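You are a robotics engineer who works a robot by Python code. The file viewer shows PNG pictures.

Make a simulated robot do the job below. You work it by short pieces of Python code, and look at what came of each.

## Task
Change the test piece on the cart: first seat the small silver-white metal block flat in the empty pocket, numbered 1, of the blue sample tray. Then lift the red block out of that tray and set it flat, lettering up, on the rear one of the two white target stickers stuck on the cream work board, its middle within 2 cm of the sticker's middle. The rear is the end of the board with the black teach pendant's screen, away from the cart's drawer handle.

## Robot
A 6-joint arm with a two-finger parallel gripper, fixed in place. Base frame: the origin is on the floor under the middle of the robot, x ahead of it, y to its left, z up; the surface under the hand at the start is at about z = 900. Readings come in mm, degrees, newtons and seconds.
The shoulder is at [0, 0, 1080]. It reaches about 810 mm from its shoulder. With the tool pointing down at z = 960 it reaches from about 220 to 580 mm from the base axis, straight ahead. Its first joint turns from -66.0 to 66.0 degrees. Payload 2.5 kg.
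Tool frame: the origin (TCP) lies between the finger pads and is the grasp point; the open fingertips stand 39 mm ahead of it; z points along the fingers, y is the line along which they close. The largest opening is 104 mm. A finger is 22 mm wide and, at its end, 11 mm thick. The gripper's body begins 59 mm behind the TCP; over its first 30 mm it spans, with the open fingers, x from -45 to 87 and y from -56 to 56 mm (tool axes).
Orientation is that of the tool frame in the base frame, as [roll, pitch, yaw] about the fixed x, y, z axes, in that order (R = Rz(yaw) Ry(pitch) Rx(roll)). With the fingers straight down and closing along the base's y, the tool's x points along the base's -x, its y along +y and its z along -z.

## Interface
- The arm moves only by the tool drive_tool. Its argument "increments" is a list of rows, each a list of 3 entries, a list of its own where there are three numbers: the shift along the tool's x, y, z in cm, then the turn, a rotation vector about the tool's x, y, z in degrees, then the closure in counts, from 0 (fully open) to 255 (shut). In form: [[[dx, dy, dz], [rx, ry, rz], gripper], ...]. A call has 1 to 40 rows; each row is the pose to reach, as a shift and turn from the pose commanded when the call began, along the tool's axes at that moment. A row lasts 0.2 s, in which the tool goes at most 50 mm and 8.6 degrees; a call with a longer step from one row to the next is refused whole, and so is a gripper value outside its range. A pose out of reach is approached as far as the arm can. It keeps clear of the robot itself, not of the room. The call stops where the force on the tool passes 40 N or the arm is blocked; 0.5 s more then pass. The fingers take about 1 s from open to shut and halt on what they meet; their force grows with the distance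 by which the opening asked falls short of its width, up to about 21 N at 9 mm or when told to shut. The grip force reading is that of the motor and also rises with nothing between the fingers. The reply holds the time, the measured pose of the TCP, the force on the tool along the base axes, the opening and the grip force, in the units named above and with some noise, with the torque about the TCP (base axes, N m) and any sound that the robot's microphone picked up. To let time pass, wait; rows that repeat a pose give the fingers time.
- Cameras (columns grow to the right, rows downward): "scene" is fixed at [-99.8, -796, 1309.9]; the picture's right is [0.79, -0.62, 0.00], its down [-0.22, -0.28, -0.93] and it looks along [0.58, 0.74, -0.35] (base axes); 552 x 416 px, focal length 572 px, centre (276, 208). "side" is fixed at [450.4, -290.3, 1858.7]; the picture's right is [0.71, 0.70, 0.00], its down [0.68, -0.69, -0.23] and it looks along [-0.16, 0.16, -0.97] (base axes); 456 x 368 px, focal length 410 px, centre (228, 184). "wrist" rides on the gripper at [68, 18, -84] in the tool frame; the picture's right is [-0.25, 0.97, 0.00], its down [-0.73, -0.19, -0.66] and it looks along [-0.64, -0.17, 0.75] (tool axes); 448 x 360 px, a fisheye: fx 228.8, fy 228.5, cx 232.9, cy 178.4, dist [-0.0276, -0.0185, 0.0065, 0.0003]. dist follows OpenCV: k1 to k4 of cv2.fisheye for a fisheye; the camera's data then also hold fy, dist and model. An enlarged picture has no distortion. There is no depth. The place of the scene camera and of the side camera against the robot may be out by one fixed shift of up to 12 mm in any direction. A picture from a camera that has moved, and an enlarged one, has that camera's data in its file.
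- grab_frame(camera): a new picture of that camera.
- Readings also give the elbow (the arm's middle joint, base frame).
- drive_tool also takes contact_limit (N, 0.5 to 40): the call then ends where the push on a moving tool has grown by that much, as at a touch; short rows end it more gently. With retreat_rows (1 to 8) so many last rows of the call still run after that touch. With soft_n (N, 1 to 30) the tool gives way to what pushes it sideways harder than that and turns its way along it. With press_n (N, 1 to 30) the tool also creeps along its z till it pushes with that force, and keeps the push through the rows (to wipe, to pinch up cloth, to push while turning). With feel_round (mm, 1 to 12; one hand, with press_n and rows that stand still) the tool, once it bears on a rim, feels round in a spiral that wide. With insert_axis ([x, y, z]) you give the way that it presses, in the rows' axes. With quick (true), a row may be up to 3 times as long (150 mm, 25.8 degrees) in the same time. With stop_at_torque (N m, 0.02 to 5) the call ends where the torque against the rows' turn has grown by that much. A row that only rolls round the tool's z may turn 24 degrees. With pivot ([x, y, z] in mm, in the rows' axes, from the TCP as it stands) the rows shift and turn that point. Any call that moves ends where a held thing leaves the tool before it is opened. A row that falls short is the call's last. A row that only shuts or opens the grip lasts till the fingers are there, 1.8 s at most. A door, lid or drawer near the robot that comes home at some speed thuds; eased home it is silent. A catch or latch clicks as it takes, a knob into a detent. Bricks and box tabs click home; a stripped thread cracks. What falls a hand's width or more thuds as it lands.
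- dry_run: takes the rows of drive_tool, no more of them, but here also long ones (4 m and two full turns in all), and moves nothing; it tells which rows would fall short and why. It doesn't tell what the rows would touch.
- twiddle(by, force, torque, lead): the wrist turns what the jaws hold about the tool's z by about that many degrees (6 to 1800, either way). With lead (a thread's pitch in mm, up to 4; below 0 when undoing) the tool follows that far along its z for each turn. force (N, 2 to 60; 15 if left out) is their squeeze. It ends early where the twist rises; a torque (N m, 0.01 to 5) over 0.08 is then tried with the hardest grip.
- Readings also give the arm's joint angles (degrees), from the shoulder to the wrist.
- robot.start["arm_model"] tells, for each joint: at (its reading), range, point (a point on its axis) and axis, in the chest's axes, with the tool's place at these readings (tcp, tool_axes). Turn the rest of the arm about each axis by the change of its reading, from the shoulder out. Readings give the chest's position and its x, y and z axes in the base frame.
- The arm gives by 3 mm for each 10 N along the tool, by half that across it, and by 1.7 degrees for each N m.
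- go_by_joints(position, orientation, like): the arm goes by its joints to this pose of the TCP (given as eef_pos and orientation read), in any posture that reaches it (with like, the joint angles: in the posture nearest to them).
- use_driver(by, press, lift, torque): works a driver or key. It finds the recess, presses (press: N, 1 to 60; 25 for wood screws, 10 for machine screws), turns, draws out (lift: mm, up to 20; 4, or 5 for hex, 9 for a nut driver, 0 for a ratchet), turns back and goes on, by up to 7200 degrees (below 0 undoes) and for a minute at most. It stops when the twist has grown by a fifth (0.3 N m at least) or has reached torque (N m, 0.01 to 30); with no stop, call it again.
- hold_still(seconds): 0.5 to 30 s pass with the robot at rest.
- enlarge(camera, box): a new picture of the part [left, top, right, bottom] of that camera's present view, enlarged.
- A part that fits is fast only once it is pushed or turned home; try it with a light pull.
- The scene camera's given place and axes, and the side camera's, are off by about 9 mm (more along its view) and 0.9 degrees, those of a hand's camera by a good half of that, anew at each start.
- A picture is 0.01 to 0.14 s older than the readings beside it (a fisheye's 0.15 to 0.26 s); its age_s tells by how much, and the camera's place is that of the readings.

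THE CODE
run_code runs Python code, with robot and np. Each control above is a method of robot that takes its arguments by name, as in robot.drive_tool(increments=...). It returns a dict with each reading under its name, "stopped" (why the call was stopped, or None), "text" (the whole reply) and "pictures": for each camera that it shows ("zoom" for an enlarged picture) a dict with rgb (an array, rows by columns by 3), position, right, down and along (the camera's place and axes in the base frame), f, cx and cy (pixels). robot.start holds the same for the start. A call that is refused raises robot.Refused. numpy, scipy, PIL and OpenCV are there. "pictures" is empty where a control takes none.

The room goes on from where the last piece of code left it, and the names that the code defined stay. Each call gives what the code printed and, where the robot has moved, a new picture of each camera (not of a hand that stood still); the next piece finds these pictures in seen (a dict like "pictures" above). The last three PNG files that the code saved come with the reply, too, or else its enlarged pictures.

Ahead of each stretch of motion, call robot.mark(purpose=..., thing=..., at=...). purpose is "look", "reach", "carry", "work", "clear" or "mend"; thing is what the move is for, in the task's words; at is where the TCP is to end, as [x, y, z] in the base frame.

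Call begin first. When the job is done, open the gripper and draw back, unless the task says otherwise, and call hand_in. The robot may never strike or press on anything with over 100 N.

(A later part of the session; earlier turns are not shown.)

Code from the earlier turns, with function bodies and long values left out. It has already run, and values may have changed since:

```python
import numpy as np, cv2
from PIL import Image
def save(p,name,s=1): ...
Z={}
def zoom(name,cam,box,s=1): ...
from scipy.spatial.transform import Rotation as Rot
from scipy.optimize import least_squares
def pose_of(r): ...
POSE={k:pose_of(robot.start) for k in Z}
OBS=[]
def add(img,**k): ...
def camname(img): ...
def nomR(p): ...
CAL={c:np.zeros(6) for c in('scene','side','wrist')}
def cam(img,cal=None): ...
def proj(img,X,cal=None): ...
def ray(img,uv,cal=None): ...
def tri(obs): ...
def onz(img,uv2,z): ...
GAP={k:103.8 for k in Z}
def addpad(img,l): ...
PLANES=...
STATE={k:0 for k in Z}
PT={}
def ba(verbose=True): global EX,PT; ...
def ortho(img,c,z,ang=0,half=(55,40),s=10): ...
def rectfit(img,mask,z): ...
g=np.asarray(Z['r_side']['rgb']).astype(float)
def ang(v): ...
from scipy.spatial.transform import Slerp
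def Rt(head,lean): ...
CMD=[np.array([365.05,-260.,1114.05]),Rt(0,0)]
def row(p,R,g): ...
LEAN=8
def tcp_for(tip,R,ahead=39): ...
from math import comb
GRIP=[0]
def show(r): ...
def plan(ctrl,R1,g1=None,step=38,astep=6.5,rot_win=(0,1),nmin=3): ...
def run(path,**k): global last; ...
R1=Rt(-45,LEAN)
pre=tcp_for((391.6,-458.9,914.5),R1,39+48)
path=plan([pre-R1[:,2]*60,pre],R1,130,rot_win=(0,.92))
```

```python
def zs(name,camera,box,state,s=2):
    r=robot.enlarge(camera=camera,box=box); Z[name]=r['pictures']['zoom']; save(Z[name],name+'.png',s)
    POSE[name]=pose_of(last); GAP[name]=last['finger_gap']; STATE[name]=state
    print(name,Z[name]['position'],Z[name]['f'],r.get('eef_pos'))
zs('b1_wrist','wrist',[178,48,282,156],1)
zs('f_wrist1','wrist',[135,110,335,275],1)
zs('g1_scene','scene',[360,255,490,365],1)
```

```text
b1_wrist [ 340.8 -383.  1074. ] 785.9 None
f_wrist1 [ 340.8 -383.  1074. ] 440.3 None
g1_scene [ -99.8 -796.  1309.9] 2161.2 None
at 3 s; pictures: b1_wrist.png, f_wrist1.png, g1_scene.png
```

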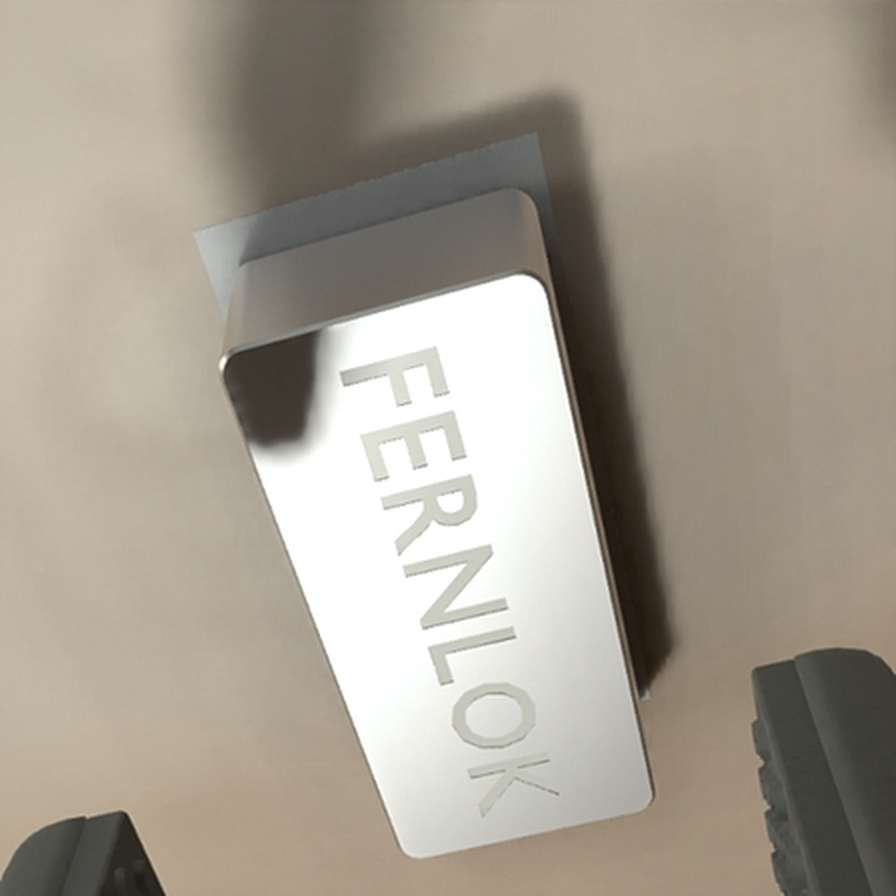

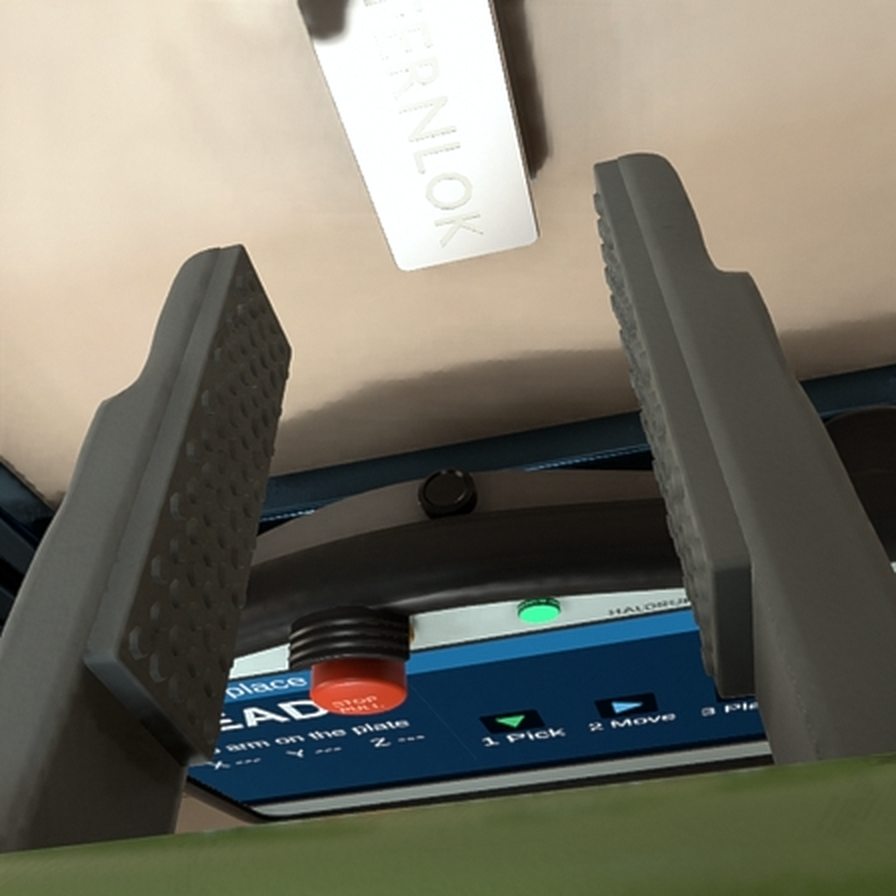

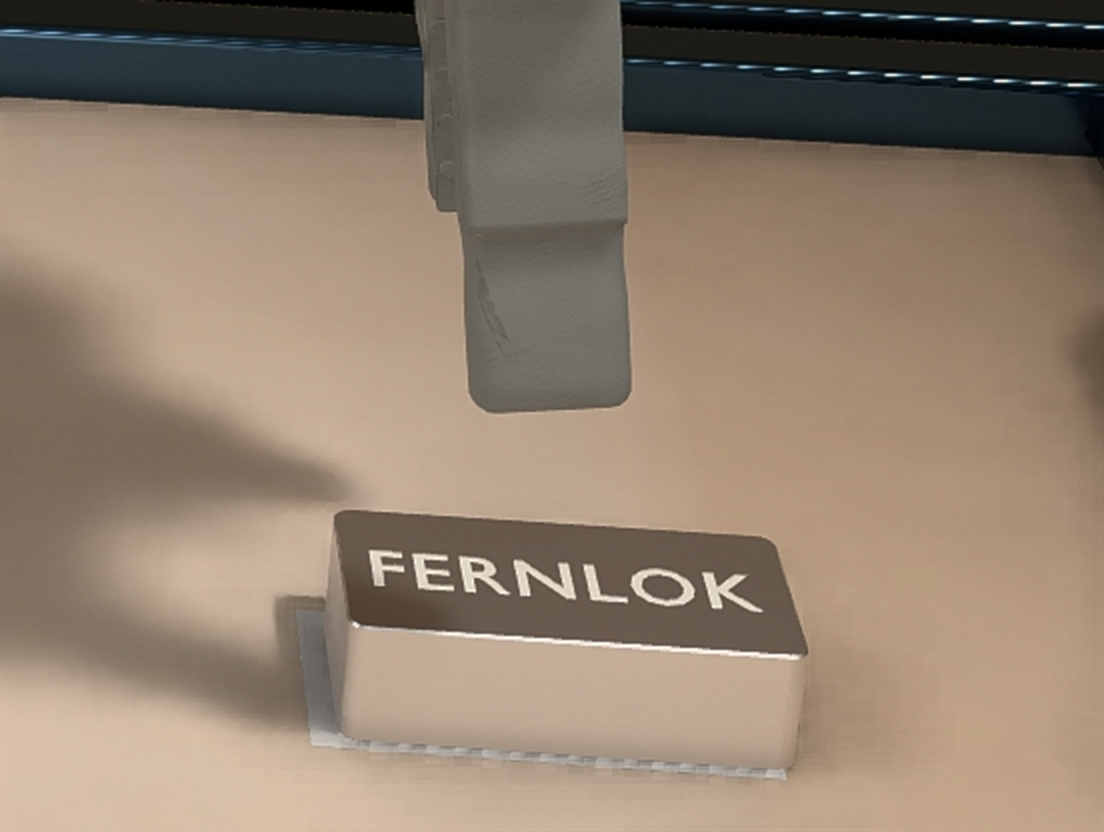

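```python
for n in ('R4','R1','R2','bF1','bF2','bK1','bK2'): print(n,2*proj('b1_wrist',PT[n]))
add('b1_wrist',R4=(193,233),R1=(537,132),R2=(651,697),bF1=(437,346),bF2=(339,371),bK1=(483,819),bK2=(560,796))
addpad('f_wrist1',[(1,-1,1,(242,244)),(-1,-1,1,(292,350)),(1,-1,0,(116,657)),(-1,-1,0,(211,760)),(1,1,1,(594,164)),(1,1,0,(713,561)),(-1,1,0,(719,697))])
addpad('g1_scene',[(1,1,1,(439,211))])
ba()
g=np.asarray(Z['b_scene']['rgb']).astype(float); print(rectfit('b_scene',(115-g[...,1])*(1)-1000*(np.arange(552)<96)[None,:],PT['bF1'][2]))
```

```text
R4 [181.18 225.49]
R1 [539.51 123.2 ]
R2 [657.11 709.39]
bF1 [434.45 344.31]
bF2 [334.57 371.17]
bK1 [482.56 833.41]
bK2 [562.83 811.16]
b1_wrist {'R4': 0.8, 'R1': 0.0, 'R2': 0.5, 'bF1': 0.2, 'bF2': 0.2, 'bK1': 0.1, 'bK2': 0.6}
b_scene {'R4': 0.0, 'R1': 0.3, 'bF1': 0.2, 'bF2': 0.1, 'bK1': 0.2, 'bK2': 0.2}
b_side {'R4': 1.0, 'R1': 0.6, 'R2': 0.6, 'bF1': 0.7, 'bF2': 0.6, 'bK1': 0.4, 'bK2': 0.0}
b_wrist {'R4': 0.9, 'R1': 0.6, 'R2': 0.5, 'bF1': 1.7, 'bF2': 0.5, 'bK1': 0.1, 'bK2': 0.2}
p_scene {'A': 0.7, 'B': 0.2, 'C': 0.5, 'D': 0.4, 'T1': 0.3, 'T2': 0.2, 'A2': 0.2, 'D2': 0.1, 'C2': 0.3}
p_side {'A': 0.3, 'B': 0.2, 'C': 0.2, 'D': 0.3, 'T1': 0.3, 'T2': 0.3, 'A2': 0.3, 'D2': 0.1, 'C2': 0.2}
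p_wrist {'A': 0.7, 'B': 0.3, 'C': 0.7, 'D': 0.5, 'T1': 0.6, 'T2': 0.4, 'A2': 0.4}
r_scene {'A4': 0.2, 'D4': 0.3, 'C4': 0.3, 'T4': 0.6, 'T3': 0.1, 'D3': 0.2, 'C3': 0.5, 'Udot': 0.2, 'rK1': 0.1, 'rK2': 1.3, 'rF1': 0.4, 'rF2': 0.2}
r_side {'A4': 0.6, 'D4': 0.5, 'C4': 0.1, 'T4': 0.3, 'T3': 0.2, 'D3': 0.1, 'C3': 0.4, 'Udot': 0.2, 'rK1': 0.4, 'rK2': 0.7, 'rF1': 0.8, 'rF2': 0.3}
r_wrist {'A4': 0.6, 'D4': 0.5, 'T4': 1.7, 'T3': 0.2, 'Udot': 0.4, 'rK1': 0.3, 'rK2': 0.9, 'rF1': 0.5, 'rF2': 0.4}
s_scene {'S0': 0.2, 'S1': 0.2, 'S2': 0.2, 'S3': 0.1, 'S4': 0.2}
s_side {'S0': 0.1, 'S1': 0.3, 'S2': 0.0, 'S3': 0.6, 'S4': 0.3}
s_wrist {'S0': 0.3, 'S2': 0.2, 'S3': 0.3}
f1_wrist 1 -1 1 [-0.34 -1.95]
f1_wrist -1 -1 1 [-0.35 -1.67]
f1_wrist 1 -1 0 [-1.78  0.44]
f1_wrist -1 -1 0 [0.73 0.28]
f2_wrist 1 1 1 [ 0.05 -0.27]
f2_wrist -1 1 1 [-0.14 -1.57]
f2_wrist 1 1 0 [-1.1  -0.65]
f2_wrist -1 1 0 [0.54 1.59]
g_scene 1 1 1 [-0.22  0.69]
g_scene -1 1 1 [-0.39  0.01]
g_scene 1 1 0 [-0.17  0.38]
g_scene -1 1 0 [0.77 0.11]
g_scene 1 -1 1 [-1.32 -0.14]
g_scene 1 -1 0 [-0.94 -1.13]
f_wrist1 1 -1 1 [-0.05  0.97]
f_wrist1 -1 -1 1 [-0.73  0.75]
f_wrist1 1 -1 0 [ 1.05 -1.82]
f_wrist1 -1 -1 0 [ 0.25 -0.2 ]
f_wrist1 1 1 1 [0.08 1.64]
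f_wrist1 1 1 0 [-0.83  1.7 ]
f_wrist1 -1 1 0 [ 0.98 -1.09]
g1_scene 1 1 1 [ 2.84 -0.83]
{'scene': array([  0.38,  11.76, -14.99,  -0.42,   0.06,  -0.12]), 'side': array([-7.07,  4.63, -6.97,  0.16,  0.13, -0.16]), 'wrist': array([ 0.15, -5.15, -2.95,  0.27,  0.62, -0.25])} 10.680436583821 69.82261966420252 
 [[ 0.22  0.07 -1.79  0.07  0.02  0.08 -0.02  1.57]
 [-0.21 -0.06  1.71 -0.05 -0.03  0.   -5.21  2.62]] 57.000860673752626
A [416.08  -1.75 910.85] [1.   1.17 3.04]
A2 [450.52 -53.47 910.93] [0.94 1.   3.03]
A4 [ 519.55 -156.81  910.87] [0.89 0.73 3.03]
B [477.21  39.39 910.94] [1.18 1.33 3.04]
C [498.25   7.95 910.89] [1.15 1.23 3.04]
C2 [532.75 -43.61 910.94] [1.12 1.08 3.04]
C3 [567.49 -95.35 910.96] [1.11 0.96 3.04]
C4 [ 601.99 -146.95  910.94] [1.11 0.87 3.04]
D [437.04 -33.3  910.88] [0.97 1.06 3.03]
D2 [471.55 -84.85 910.91] [0.92 0.92 3.03]
D3 [ 506.16 -136.39  910.87] [0.9  0.79 3.03]
D4 [ 540.54 -188.18  910.83] [0.89 0.68 3.03]
R1 [ 378.89 -420.92  897.03] [0.44 0.37 3.03]
R2 [ 430.18 -471.91  897.03] [0.57 0.53 3.03]
R4 [ 352.42 -447.5   897.04] [0.45 0.43 3.03]
S0 [ 252.94 -301.57  897.08] [0.49 0.47 3.03]
S1 [ 242.17 -267.36  897.03] [0.55 0.58 3.03]
S2 [ 286.93 -312.07  897.09] [0.45 0.42 3.03]
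S3 [ 263.6  -335.52  897.11] [0.46 0.43 3.03]
S4 [ 218.86 -290.76  897.01] [0.57 0.57 3.03]
T1 [393.88   4.47 910.69] [1.   1.2  3.04]
T2 [479.72  62.26 910.54] [1.23 1.4  3.06]
T3 [ 624.34 -153.63  910.39] [1.15 0.87 3.05]
T4 [ 538.06 -210.73  909.8 ] [0.87 0.64 3.04]
Udot [ 590.98 -186.88  896.3 ] [1.03 0.77 3.05]
bF1 [ 375.8  -437.02  918.16] [0.44 0.39 3.02]
bF2 [ 368.64 -444.13  918.11] [0.43 0.41 3.02]
bK1 [ 411.22 -486.59  918.15] [0.52 0.53 3.02]
bK2 [ 417.98 -478.79  918.06] [0.52 0.51 3.02]
rF1 [ 589.01 -139.22  923.06] [1.08 0.85 3.03]
rF2 [ 583.1  -130.93  923.07] [1.08 0.87 3.03]
rK1 [ 533.09 -164.9   923.13] [0.89 0.72 3.03]
rK2 [ 539.89 -172.81  923.05] [0.91 0.73 3.03]
((393.61700439453125, -461.803466796875), (33.5622673034668, 70.13700866699219), 45.09151840209961)
at 3 s; pictures: none, as the robot has not moved
```

```python
def rel(pic,r):
    p,R=pose_of(r); return R.T@(pic['position']-p), Rot.from_matrix(R.T@nomR(pic)).as_euler('xyz',degrees=True)
print(rel(robot.start['pictures']['wrist'],robot.start))
print(last['pictures'].keys())
if 'wrist' in last['pictures']: print(rel(last['pictures']['wrist'],last),last['pictures']['wrist']['position'])
print(rel(seen['wrist'],last),seen['wrist']['position'])
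for i in range(3):
    r=robot.grab_frame(camera='wrist'); print(r.keys(),r['text'],rel(r['pictures']['wrist'],last),r['pictures']['wrist']['position'])
am=robot.start['arm_model']
def fk(q):
    p=np.array(am['tcp'],float);R=np.array(am['tool_axes']).T
    for i in range(6,-1,-1):
        a=np.array(am['axis'][i]);o=np.array(am['point'][i])
        if not a.any(): continue
        Q=Rot.from_rotvec(a/np.linalg.norm(a)*np.radians(q[i]-am['at'][i])).as_matrix(); p=o+Q@(p-o);R=Q@R
    return p+[0,-.1,1079],Rot.from_matrix(R).as_euler('xyz',degrees=True)
print(fk(last['joint angles']))
```

```text
(array([ 66.7,  17.1, -85.4]), array([-41.15,  -0.06, 104.69]))
dict_keys([])
(array([ 68.25,  17.4 , -82.63]), array([-41.02,  -0.09, 104.6 ])) [ 340.8 -383.  1074. ]
dict_keys(['stopped', 'text', 'taken', 'pictures']) taken (array([ 68.25,  17.4 , -82.63]), array([-41.02,  -0.09, 104.6 ])) [ 340.8 -383.  1074. ]
dict_keys(['stopped', 'text', 'taken', 'pictures']) taken (array([ 68.25,  17.4 , -82.63]), array([-41.02,  -0.09, 104.6 ])) [ 340.8 -383.  1074. ]
dict_keys(['stopped', 'text', 'taken', 'pictures']) taken (array([ 68.25,  17.4 , -82.63]), array([-41.02,  -0.09, 104.6 ])) [ 340.8 -383.  1074. ]
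(array([ 382.58, -451.02, 1000.16]), array([-179.96,    7.8 ,  134.89]))
at 3 s; pictures: none, as the robot has not moved
```

```python
zs('g1b_scene','scene',[360,165,480,255],1)
zs('g1c_scene','scene',[375,228,480,312],1)
zs('g1_side','side',[110,280,190,345],1)
```

```text
g1b_scene [ -99.8 -796.  1309.9] 2628.8 None
g1c_scene [ -99.8 -796.  1309.9] 2830.2 None
g1_side [ 450.4 -290.3 1858.7] 2320.2 None
at 3 s; pictures: g1b_scene.png, g1c_scene.png, g1_side.png
```

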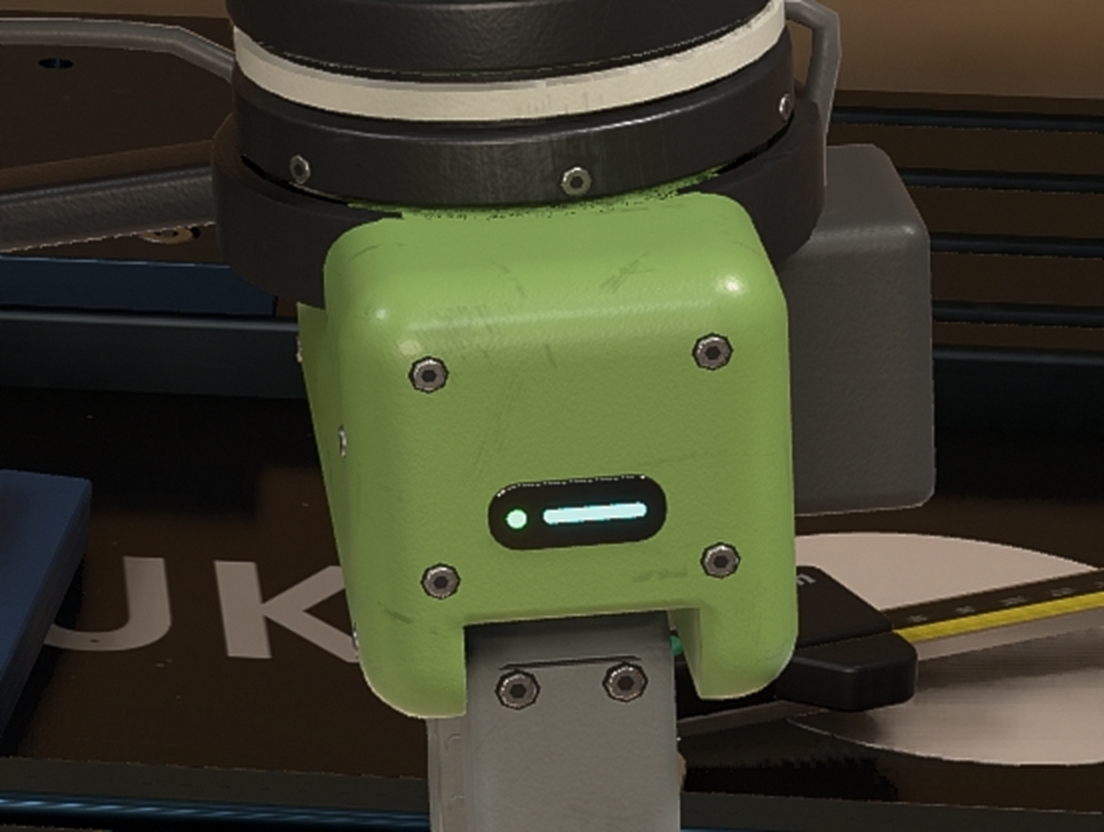

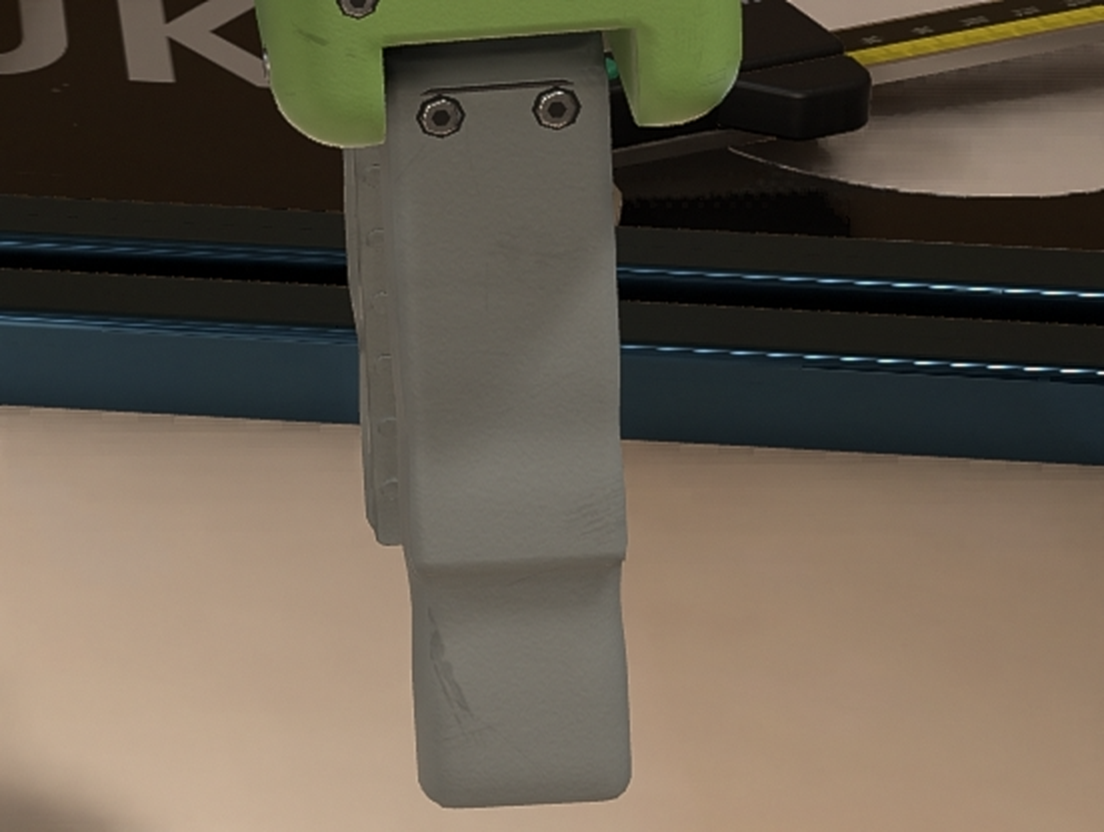

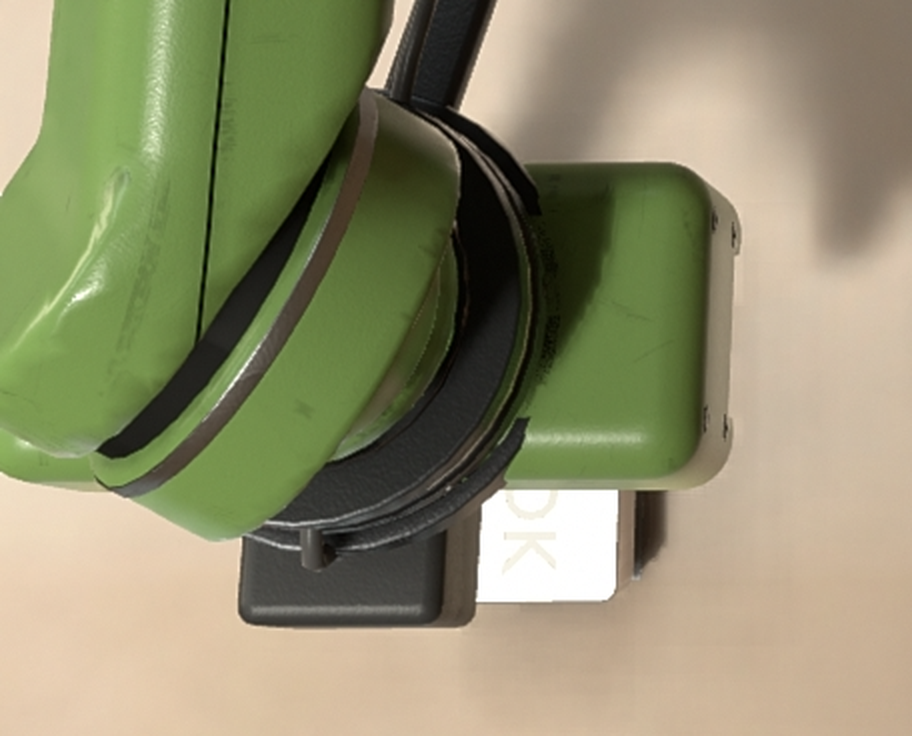

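```python
zs('fa_wrist1','wrist',[110,138,230,280],1)
zs('fb_wrist1','wrist',[245,115,365,262],1)
zs('sc_wrist1','wrist',[55,273,95,313],1)
```

```text
fa_wrist1 [ 340.8 -383.  1074. ] 597.8 None
fb_wrist1 [ 340.8 -383.  1074. ] 577.2 None
sc_wrist1 [ 340.8 -383.  1074. ] 849.8 None
at 3 s; pictures: fa_wrist1.png, fb_wrist1.png, sc_wrist1.png
```

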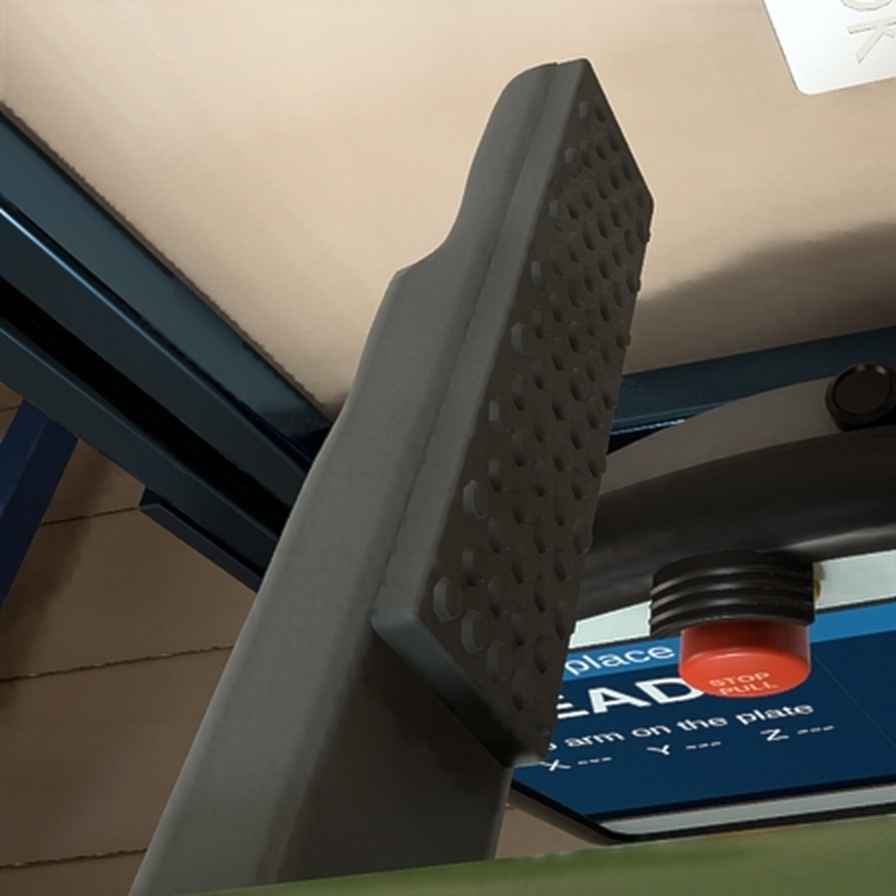

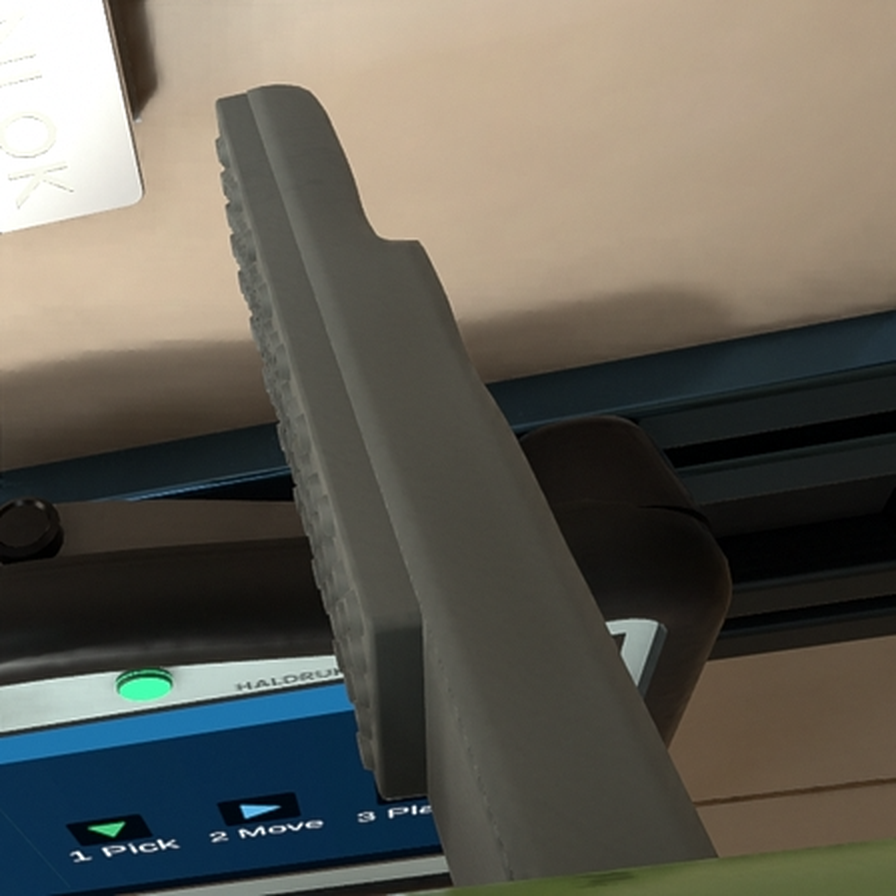

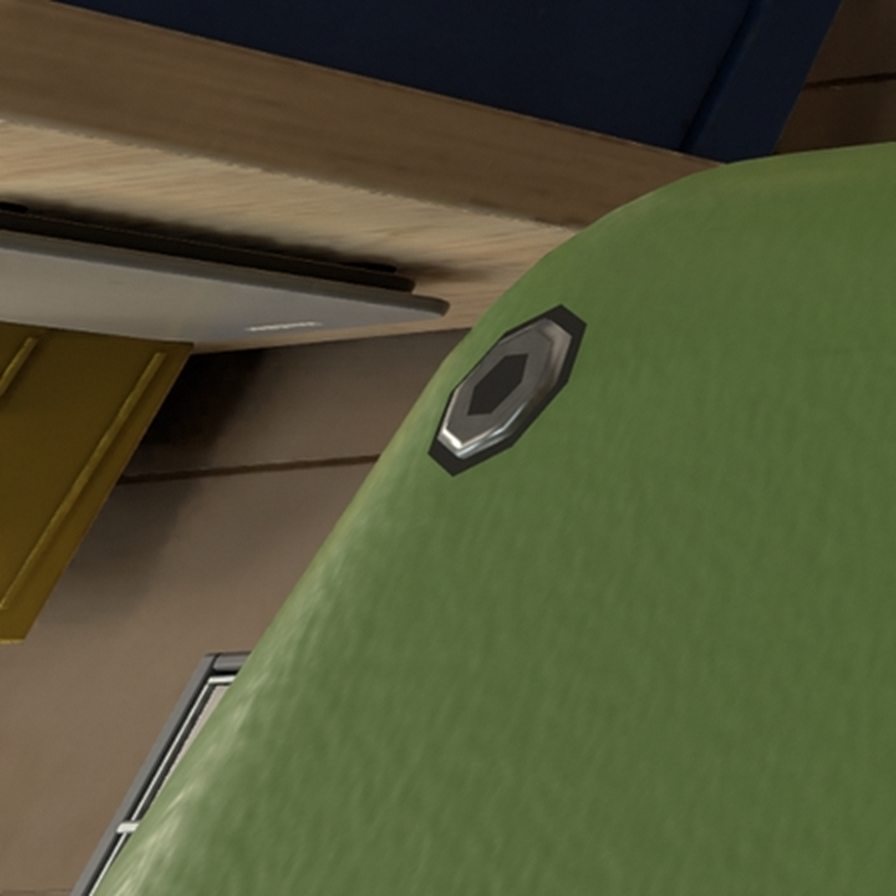

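```python
SP={0:pose_of(robot.start),1:pose_of(last)}; SG={0:103.8,1:51.2}
C0R=SP[0][1].T@nomR(robot.start['pictures']['wrist']); C0p=np.array([68.,18,-84])
TOBS=[]
def addt(img,l):
    TOBS[:]=[o for o in TOBS if o[0]!=img]
    for k,sx,sy,uv in l: TOBS.append((img,k,sx,sy,np.array(uv,float)/2))
addt('g_scene2',[('eu',1,-1,(796,379)),('eu',-1,-1,(943,362)),('el',1,-1,(791,548)),('el',-1,-1,(936,527)),('led',1,-1,(837,495)),('sl',1,1,(319,534)),('sl',1,-1,(702,617)),('su',1,-1,(706,450)),('fa',1,1,(578,274)),('fb',1,1,(781,269))])
addt('g1b_scene',[('eu',1,-1,(429,375)),('eu',-1,-1,(713,352)),('el',1,-1,(441,582)),('el',-1,-1,(721,561)),('led',1,-1,(517,519)),('sl',1,-1,(354,638)),('su',1,-1,(342,441)),('su',1,1,(299,348)),('fa',1,1,(300,169)),('fb',1,1,(576,182))])
addt('g1_side',[('eu',1,1,(715,223)),('el',1,1,(735,235)),('eu',-1,1,(707,418)),('el',-1,1,(727,426))])
addt('sc_wrist1',[('sl',1,-1,(498,384))])
addt('f1_wrist',[('tip',1,-1,(663,91)),('tip',-1,-1,(729,203)),('top',1,-1,(447,500)),('top',-1,-1,(570,616))])
addt('f2_wrist',[('tip',1,1,(139,161)),('tip',-1,1,(140,265)),('top',1,1,(333,433)),('top',-1,1,(301,549)),('sl',1,1,(604,768))])
addt('g_scene',[('tip',1,1,(229,617)),('tip',-1,1,(329,596)),('top',1,1,(229,203)),('top',-1,1,(330,187)),('tip',1,-1,(659,780)),('top',1,-1,(674,327)),('fs',1,-1,(766,216)),('fs',-1,-1,(827,205))])
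addt('fa_wrist1',[('tip',1,-1,(586,58)),('tip',-1,-1,(654,203)),('top',1,-1,(415,619)),('top',-1,-1,(545,759))])
addt('fb_wrist1',[('tip',1,1,(216,100)),('top',1,1,(372,620)),('top',-1,1,(380,799))])
addt('g1c_scene',[('tip',1,1,(380,544)),('fs',1,-1,(441,117)),('fs',-1,-1,(557,108))])
add('pend_scene',Gbtn=(1096,367)); OBS[:]=[o for o in OBS if o[1]!='Gbtn']
GM=dict(hw=10.7,L=68.5,xe=16,ye=60,z1=-100,z2=-72,xl=7,yl=60,zl=-78,xs=25,ys=50,z3=-62,z4=-90,fax=26,fay=-26,faz=-120,fbx=0,fby=-37,xf=6,tf=15,zf=-50)
DS={0:np.zeros(8),1:np.r_[np.zeros(6),-5,0]}
CAL={c:np.zeros(6) for c in CAL}
def spose(s,ds=None):
    d=(ds or DS)[s]; p,R=SP[s]; return p+d[:3],Rot.from_rotvec(np.radians(d[3:6])).as_matrix()@R
_nom={}
def cam(img,cal=None,ds=None):
    cal=cal or CAL; c=camname(img); d=cal[c]
    if c=='wrist':
        p,R=spose(STATE[img],ds); o=p+R@C0p; R=R@C0R
    else:
        if c not in _nom: _nom[c]=(np.array(Z[img]['position']),nomR(Z[img]))
        o,R=_nom[c]
    return o+R@d[:3], R@Rot.from_rotvec(np.radians(d[3:])).as_matrix()
def pj(img,oR,X):
    p=Z[img]; q=(np.asarray(X)-oR[0])@oR[1]
    return np.stack([p['cx']+p['f']*q[...,0]/q[...,2],p['cy']+p['f']*q[...,1]/q[...,2]],-1)
def tpt(g,k,sx,sy,gap,dz):
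    return {'tip':(sx*g['hw'],sy*gap/2,38.7+dz),'top':(sx*g['hw'],sy*gap/2,38.7+dz-g['L']),'eu':(sx*g['xe'],sy*g['ye'],g['z1']),'el':(sx*g['xe'],sy*g['ye'],g['z2']),'led':(g['xl'],-g['yl'],g['zl']),'sl':(sx*g['xs'],sy*g['ys'],g['z3']),'su':(sx*g['xs'],sy*g['ys'],g['z4']),'fa':(g['fax'],g['fay'],g['faz']),'fb':(g['fbx'],g['fby'],g['faz']),'fs':(sx*g['xf'],sy*(gap/2+g['tf']),g['zf']+dz)}[k]
for k in Z: STATE.setdefault(k,0)
def ba(verbose=True,showpts=None):
    global PT
    names=sorted({o[1] for o in OBS if sum(q[1]==o[1] for q in OBS)>1 and o[1]!='Bf'}); idx={n:i for i,n in enumerate(names)}
    X0=np.array([tri([(o[0],o[2]) for o in OBS if o[1]==n]) for n in names]); ns=len(SP); gk=list(GM); ng=len(gk)
    x0=np.r_[CAL['scene'],CAL['side'],CAL['wrist'],[GM[k] for k in gk],np.concatenate([DS[s] for s in range(ns)]),X0.ravel()]
    def unpack(x):
        return {'scene':x[0:6],'side':x[6:12],'wrist':x[12:18]},dict(zip(gk,x[18:18+ng])),dict(enumerate(x[18+ng:18+ng+8*ns].reshape(ns,8))),x[18+ng+8*ns:].reshape(-1,3)
    G={im:([idx[o[1]] for o in OBS if o[0]==im and o[1] in idx],np.array([o[2] for o in OBS if o[0]==im and o[1] in idx])) for im in sorted({o[0] for o in OBS})}
    T={im:[o for o in TOBS if o[0]==im] for im in sorted({o[0] for o in TOBS})}
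    def res(x,rep=False):
        cal,g,ds,X=unpack(x); r=[]
        for im,(ii,uv) in G.items():
            if not ii: continue
            e=pj(im,cam(im,cal,ds),X[ii])-uv; r.append(e.ravel()/0.6)
            if rep: print(im,np.linalg.norm(e,axis=1).round(1))
        for im,l in T.items():
            s=STATE[im]; p,R=spose(s,ds)
            P=p+np.array([tpt(g,o[1],o[2],o[3],SG[s]+ds[s][7],ds[s][6]) for o in l])@R.T
            e=pj(im,cam(im,cal,ds),P)-np.array([o[4] for o in l])
            r.append((e/np.array([[1.3 if (o[1] in('tip','top') or 'wrist' in im) else .6] for o in l])).ravel())
            if rep: print('T',im,np.linalg.norm(e,axis=1).round(1))
        for c,sp,sr in(('scene',10,.9),('side',10,.9),('wrist',4,.5)):
            r.append(cal[c][:3]/sp); r.append(cal[c][3:]/sr)
        r.append([(g['hw']-10.7)/.3,ds[0][6]/0.4])
        for s in ds: r.append(ds[s]/np.array([.8,.8,.8,.15,.15,.15,20,.8]))
        for pl in PLANES:
            z=np.array([X[idx[n],2] for n in pl if n in idx]); r.append((z-z.mean())/0.15)
        return np.concatenate(r)
    sol=least_squares(res,x0,x_scale='jac'); sol=least_squares(res,sol.x,loss='soft_l1',x_scale='jac',max_nfev=30)
    cal,g,ds,X=unpack(sol.x); CAL.update(cal); GM.update(g); DS.update(ds); PT={n:X[i] for n,i in idx.items()}
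    if verbose: res(sol.x,True)
    print(cal,{k:round(float(v),1) for k,v in g.items()},ds,sol.cost,sep='\n')
    for n in (showpts or names): print(n,PT[n])
ba(showpts=['A','B','C','D','R1','R2','R4','S0','bF1','rF1'])
g=np.asarray(Z['b_scene']['rgb']).astype(float); print(rectfit('b_scene',(115-g[...,1])*(1)-1000*(np.arange(552)<96)[None,:],PT['bF1'][2]))
p,R=spose(1); print('tip',p+R[:,2]*(39+DS[1][6]))
```

```text
b1_wrist [1.6 0.6 1.7 0.3 0.2 1.7 2.2]
b_scene [0.2 0.2 0.3 0.2 0.2 0.2]
b_side [1.2 0.8 0.9 0.6 0.7 0.5 0.2]
b_wrist [0.7 0.4 1.1 1.4 0.6 0.6 0.8]
p_scene [0.7 0.2 0.4 0.5 0.4 0.2 0.1 0.2 0.2]
p_side [0.2 0.1 0.3 0.4 0.3 0.5 0.4 0.1 0.2]
p_wrist [0.7 0.2 0.9 0.5 0.6 0.7 0.4]
r_scene [0.2 0.2 0.2 0.6 0.2 0.1 0.4 0.2 0.2 1.3 0.5 0.2]
r_side [0.6 0.2 0.2 0.6 0.4 0.  0.4 0.2 0.4 0.9 1.  0.3]
r_wrist [0.5 0.3 1.9 0.2 0.3 0.4 1.2 0.5 0.3]
s_scene [0.2 0.2 0.  0.3 0.2]
s_side [0.1 0.3 0.1 0.6 0.3]
s_wrist [0.2 0.  0.1]
T f1_wrist [0.6 1.  1.3 1.1]
T f2_wrist [0.9 0.9 2.3 0.6 1.1]
T fa_wrist1 [0.7 0.7 1.5 1.6]
T fb_wrist1 [0.6 3.  1.5]
T g1_side [1.3 0.4 0.3 0.9]
T g1b_scene [ 0.2  0.3  0.2  0.3  0.   1.2  0.2 88.7  0.3  0.2]
T g1c_scene [0.5 0.1 0.3]
T g_scene [0.4 0.9 0.6 0.5 1.1 1.1 0.1 0.1]
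T g_scene2 [0.3 0.3 0.1 0.3 0.  0.2 0.8 1.3 0.7 0.2]
T sc_wrist1 [1.5]
{'scene': array([ 1.24,  9.01, -8.53, -0.49,  0.07, -0.08]), 'side': array([-8.83,  5.72, -1.08,  0.15,  0.17, -0.13]), 'wrist': array([-0.29, -3.17, -2.02,  0.44,  0.57, -0.29])}
{'hw': 10.5, 'L': 68.8, 'xe': 14.8, 'ye': 56.0, 'z1': -102.8, 'z2': -78.4, 'xl': 6.5, 'yl': 56.6, 'zl': -85.4, 'xs': 24.0, 'ys': 46.7, 'z3': -68.0, 'z4': -92.1, 'fax': 25.4, 'fay': -19.3, 'faz': -114.9, 'fbx': -3.8, 'fby': -32.0, 'xf': 6.0, 'tf': 13.4, 'zf': -47.7}
{0: array([ 0.81, -0.62, -0.02, -0.04, -0.06,  0.04, -0.03,  1.01]), 1: array([-0.72,  0.87,  0.05, -0.02, -0.01,  0.02, -9.59,  1.08])}
216.34451840285135
A [415.62  -5.38 913.81]
B [476.17  35.29 913.85]
C [496.97   4.18 913.8 ]
D [436.35 -36.62 913.83]
R1 [ 378.48 -420.6   900.71]
R2 [ 429.11 -471.03  900.66]
R4 [ 352.31 -446.8   900.71]
S0 [ 253.85 -302.23  900.72]
bF1 [ 375.43 -436.44  921.62]
rF1 [ 586.75 -141.59  925.87]
((392.9947204589844, -460.9894714355469), (33.1396484375, 69.39578247070312), 45.084590911865234)
tip [ 386.1  -453.17  972.3 ]
at 3 s; pictures: none, as the robot has not moved
```

```python
addt('g1b_scene',[('eu',1,-1,(429,375)),('eu',-1,-1,(713,352)),('el',1,-1,(441,582)),('el',-1,-1,(721,561)),('led',1,-1,(517,519)),('sl',1,-1,(354,638)),('su',1,-1,(342,441)),('sl',1,1,(299,348)),('fa',1,1,(300,169)),('fb',1,1,(576,182))])
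ba(showpts=['A','B','C','D','R1','R2','R4','S0','bF1','rF1'])
g=np.asarray(Z['b_scene']['rgb']).astype(float); rf=rectfit('b_scene',(115-g[...,1])*(1)-1000*(np.arange(552)<96)[None,:],PT['bF1'][2]); print(rf)
zt=PT['bF1'][2]
print(np.mean([onz('b_side',uv,zt) for uv in [(360,202),(539,202),(529,595),(345,595)]],0))
p,R=spose(1); print('tcp',p,'tip',p+R[:,2]*(39+DS[1][6]))
o=ortho('b1_wrist',rf[0],zt,-45,(45,25))
cv2.rectangle(o,(450-347,250-166),(450+347,250+166),(255,0,0),1); Image.fromarray(o).save('o.png')
```

```text
b1_wrist [1.6 0.6 1.6 0.3 0.1 1.5 2.1]
b_scene [0.2 0.1 0.2 0.2 0.2 0.2]
b_side [1.2 0.8 0.7 0.6 0.7 0.6 0. ]
b_wrist [0.7 0.3 1.1 1.3 0.6 0.6 0.9]
p_scene [0.6 0.2 0.4 0.6 0.4 0.3 0.2 0.2 0.2]
p_side [0.2 0.1 0.4 0.4 0.3 0.5 0.4 0.1 0.2]
p_wrist [0.7 0.3 1.  0.5 0.6 0.7 0.4]
r_scene [0.2 0.2 0.2 0.6 0.2 0.1 0.3 0.2 0.2 1.3 0.5 0.1]
r_side [0.6 0.2 0.2 0.6 0.4 0.1 0.4 0.3 0.5 0.9 1.  0.3]
r_wrist [0.5 0.3 1.9 0.1 0.3 0.4 1.2 0.5 0.3]
s_scene [0.2 0.2 0.  0.3 0.2]
s_side [0.2 0.3 0.1 0.5 0.3]
s_wrist [0.2 0.1 0.1]
T f1_wrist [0.4 0.8 1.1 1.1]
T f2_wrist [0.9 0.9 2.3 0.7 1.2]
T fa_wrist1 [0.6 0.7 1.4 1.6]
T fb_wrist1 [0.6 3.1 1.5]
T g1_side [1.3 0.6 0.3 0.8]
T g1b_scene [0.1 0.4 0.2 0.3 0.  1.6 0.3 0.4 0.4 0.3]
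T g1c_scene [0.2 0.1 0.3]
T g_scene [0.2 0.9 0.6 0.4 1.  0.9 0.1 0.2]
T g_scene2 [0.4 0.3 0.2 0.3 0.  0.1 0.6 0.6 0.7 0.3]
T sc_wrist1 [1.2]
{'scene': array([ 0.54,  8.79, -8.46, -0.51,  0.13, -0.05]), 'side': array([-9.73,  4.85, -1.05,  0.09,  0.24, -0.07]), 'wrist': array([-0.21, -3.22, -2.1 ,  0.43,  0.53, -0.27])}
{'hw': 10.5, 'L': 68.9, 'xe': 14.8, 'ye': 56.0, 'z1': -102.9, 'z2': -78.5, 'xl': 6.5, 'yl': 56.5, 'zl': -85.5, 'xs': 24.0, 'ys': 46.7, 'z3': -68.1, 'z4': -92.4, 'fax': 25.3, 'fay': -19.2, 'faz': -114.9, 'fbx': -3.9, 'fby': -31.8, 'xf': 6.0, 'tf': 13.3, 'zf': -47.7}
{0: array([ 1.02, -0.59, -0.06, -0.03, -0.04,  0.01, -0.03,  1.05]), 1: array([-0.87,  0.82,  0.09, -0.01, -0.06,  0.06, -9.57,  1.13])}
60.23105788836388
A [416.09  -5.41 913.75]
B [476.7   35.2  913.78]
C [497.47   4.07 913.74]
D [436.79 -36.67 913.77]
R1 [ 378.41 -420.64  900.72]
R2 [ 429.03 -471.13  900.68]
R4 [ 352.23 -446.81  900.72]
S0 [ 253.94 -302.1   900.73]
bF1 [ 375.34 -436.49  921.64]
rF1 [ 587.1  -141.84  925.8 ]
((392.88018798828125, -461.0648193359375), (33.13019943237305, 69.39732360839844), 45.01748275756836)
[ 392.91 -460.98  921.64]
tcp [ 383.13 -450.38 1001.49] tip [ 385.98 -453.22  972.33]
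at 3 s; pictures: o.png
```

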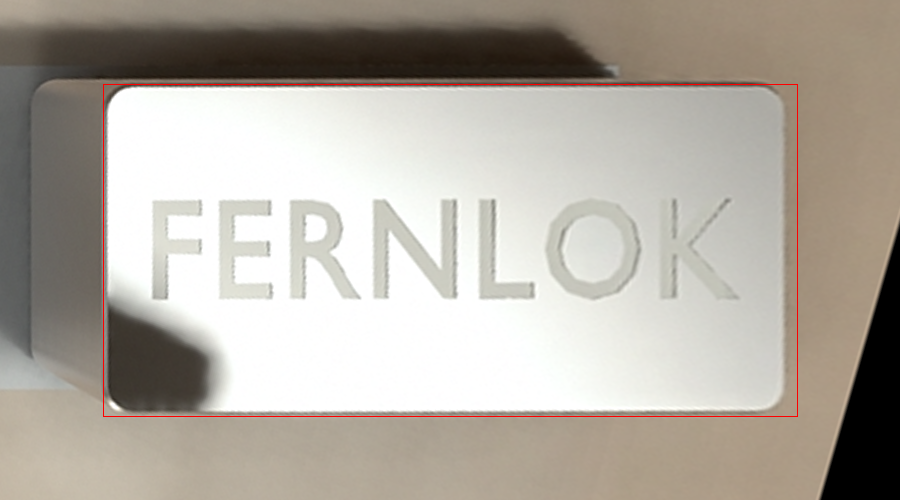

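```python
g1=CMD[0]+np.array([7.0,-7.85,-62.9])
robot.mark(purpose='reach',thing='silver-white metal block',at=[float(v) for v in g1])
r=run(plan([g1],R1,140,step=18))
SP[2]=pose_of(last); SG[2]=last['finger_gap']; DS[2]=np.r_[np.zeros(6),-10.3,1]
zs('g2_scene','scene',[375,272,490,362],2)
zs('g2b_scene','scene',[365,205,485,295],2)
zs('b2_wrist','wrist',[160,70,310,220],2)
```

```text
clock: 4.0
eef_pos: [392.1, -456.8, 939.0]
orientation: [-180.0, 7.8, 134.8]
force: [0.9, 0.1, -0.2]
ft_torque: [0.0, 0.03, -0.03]
finger_gap: 48.0
gripper_force: 0.0
joint angles: [49.7, 63.8, 0.0, 43.7, -20.8, 76.3, -26.2]
elbow: [200.4, -232.6, 1201.9]
joints allow a turn about the tool's z of: [190.0, -140.0]
chest position: [-0.0, -0.1, 1079.0]
chest axes: [[1.0, 0.0, 0.0], [0.0, 1.0, 0.0], [0.0, 0.0, 1.0]]
cmd [ 390.04 -458.19  937.75] [180.   8. 135.]
g2_scene [ -99.8 -796.  1309.9] 2641.5 None
g2b_scene [ -99.8 -796.  1309.9] 2628.8 None
b2_wrist [ 349.5 -390.4 1012.3] 597.3 None
at 4 s; pictures: scene, wrist, side, g2_scene.png, g2b_scene.png, b2_wrist.png
```

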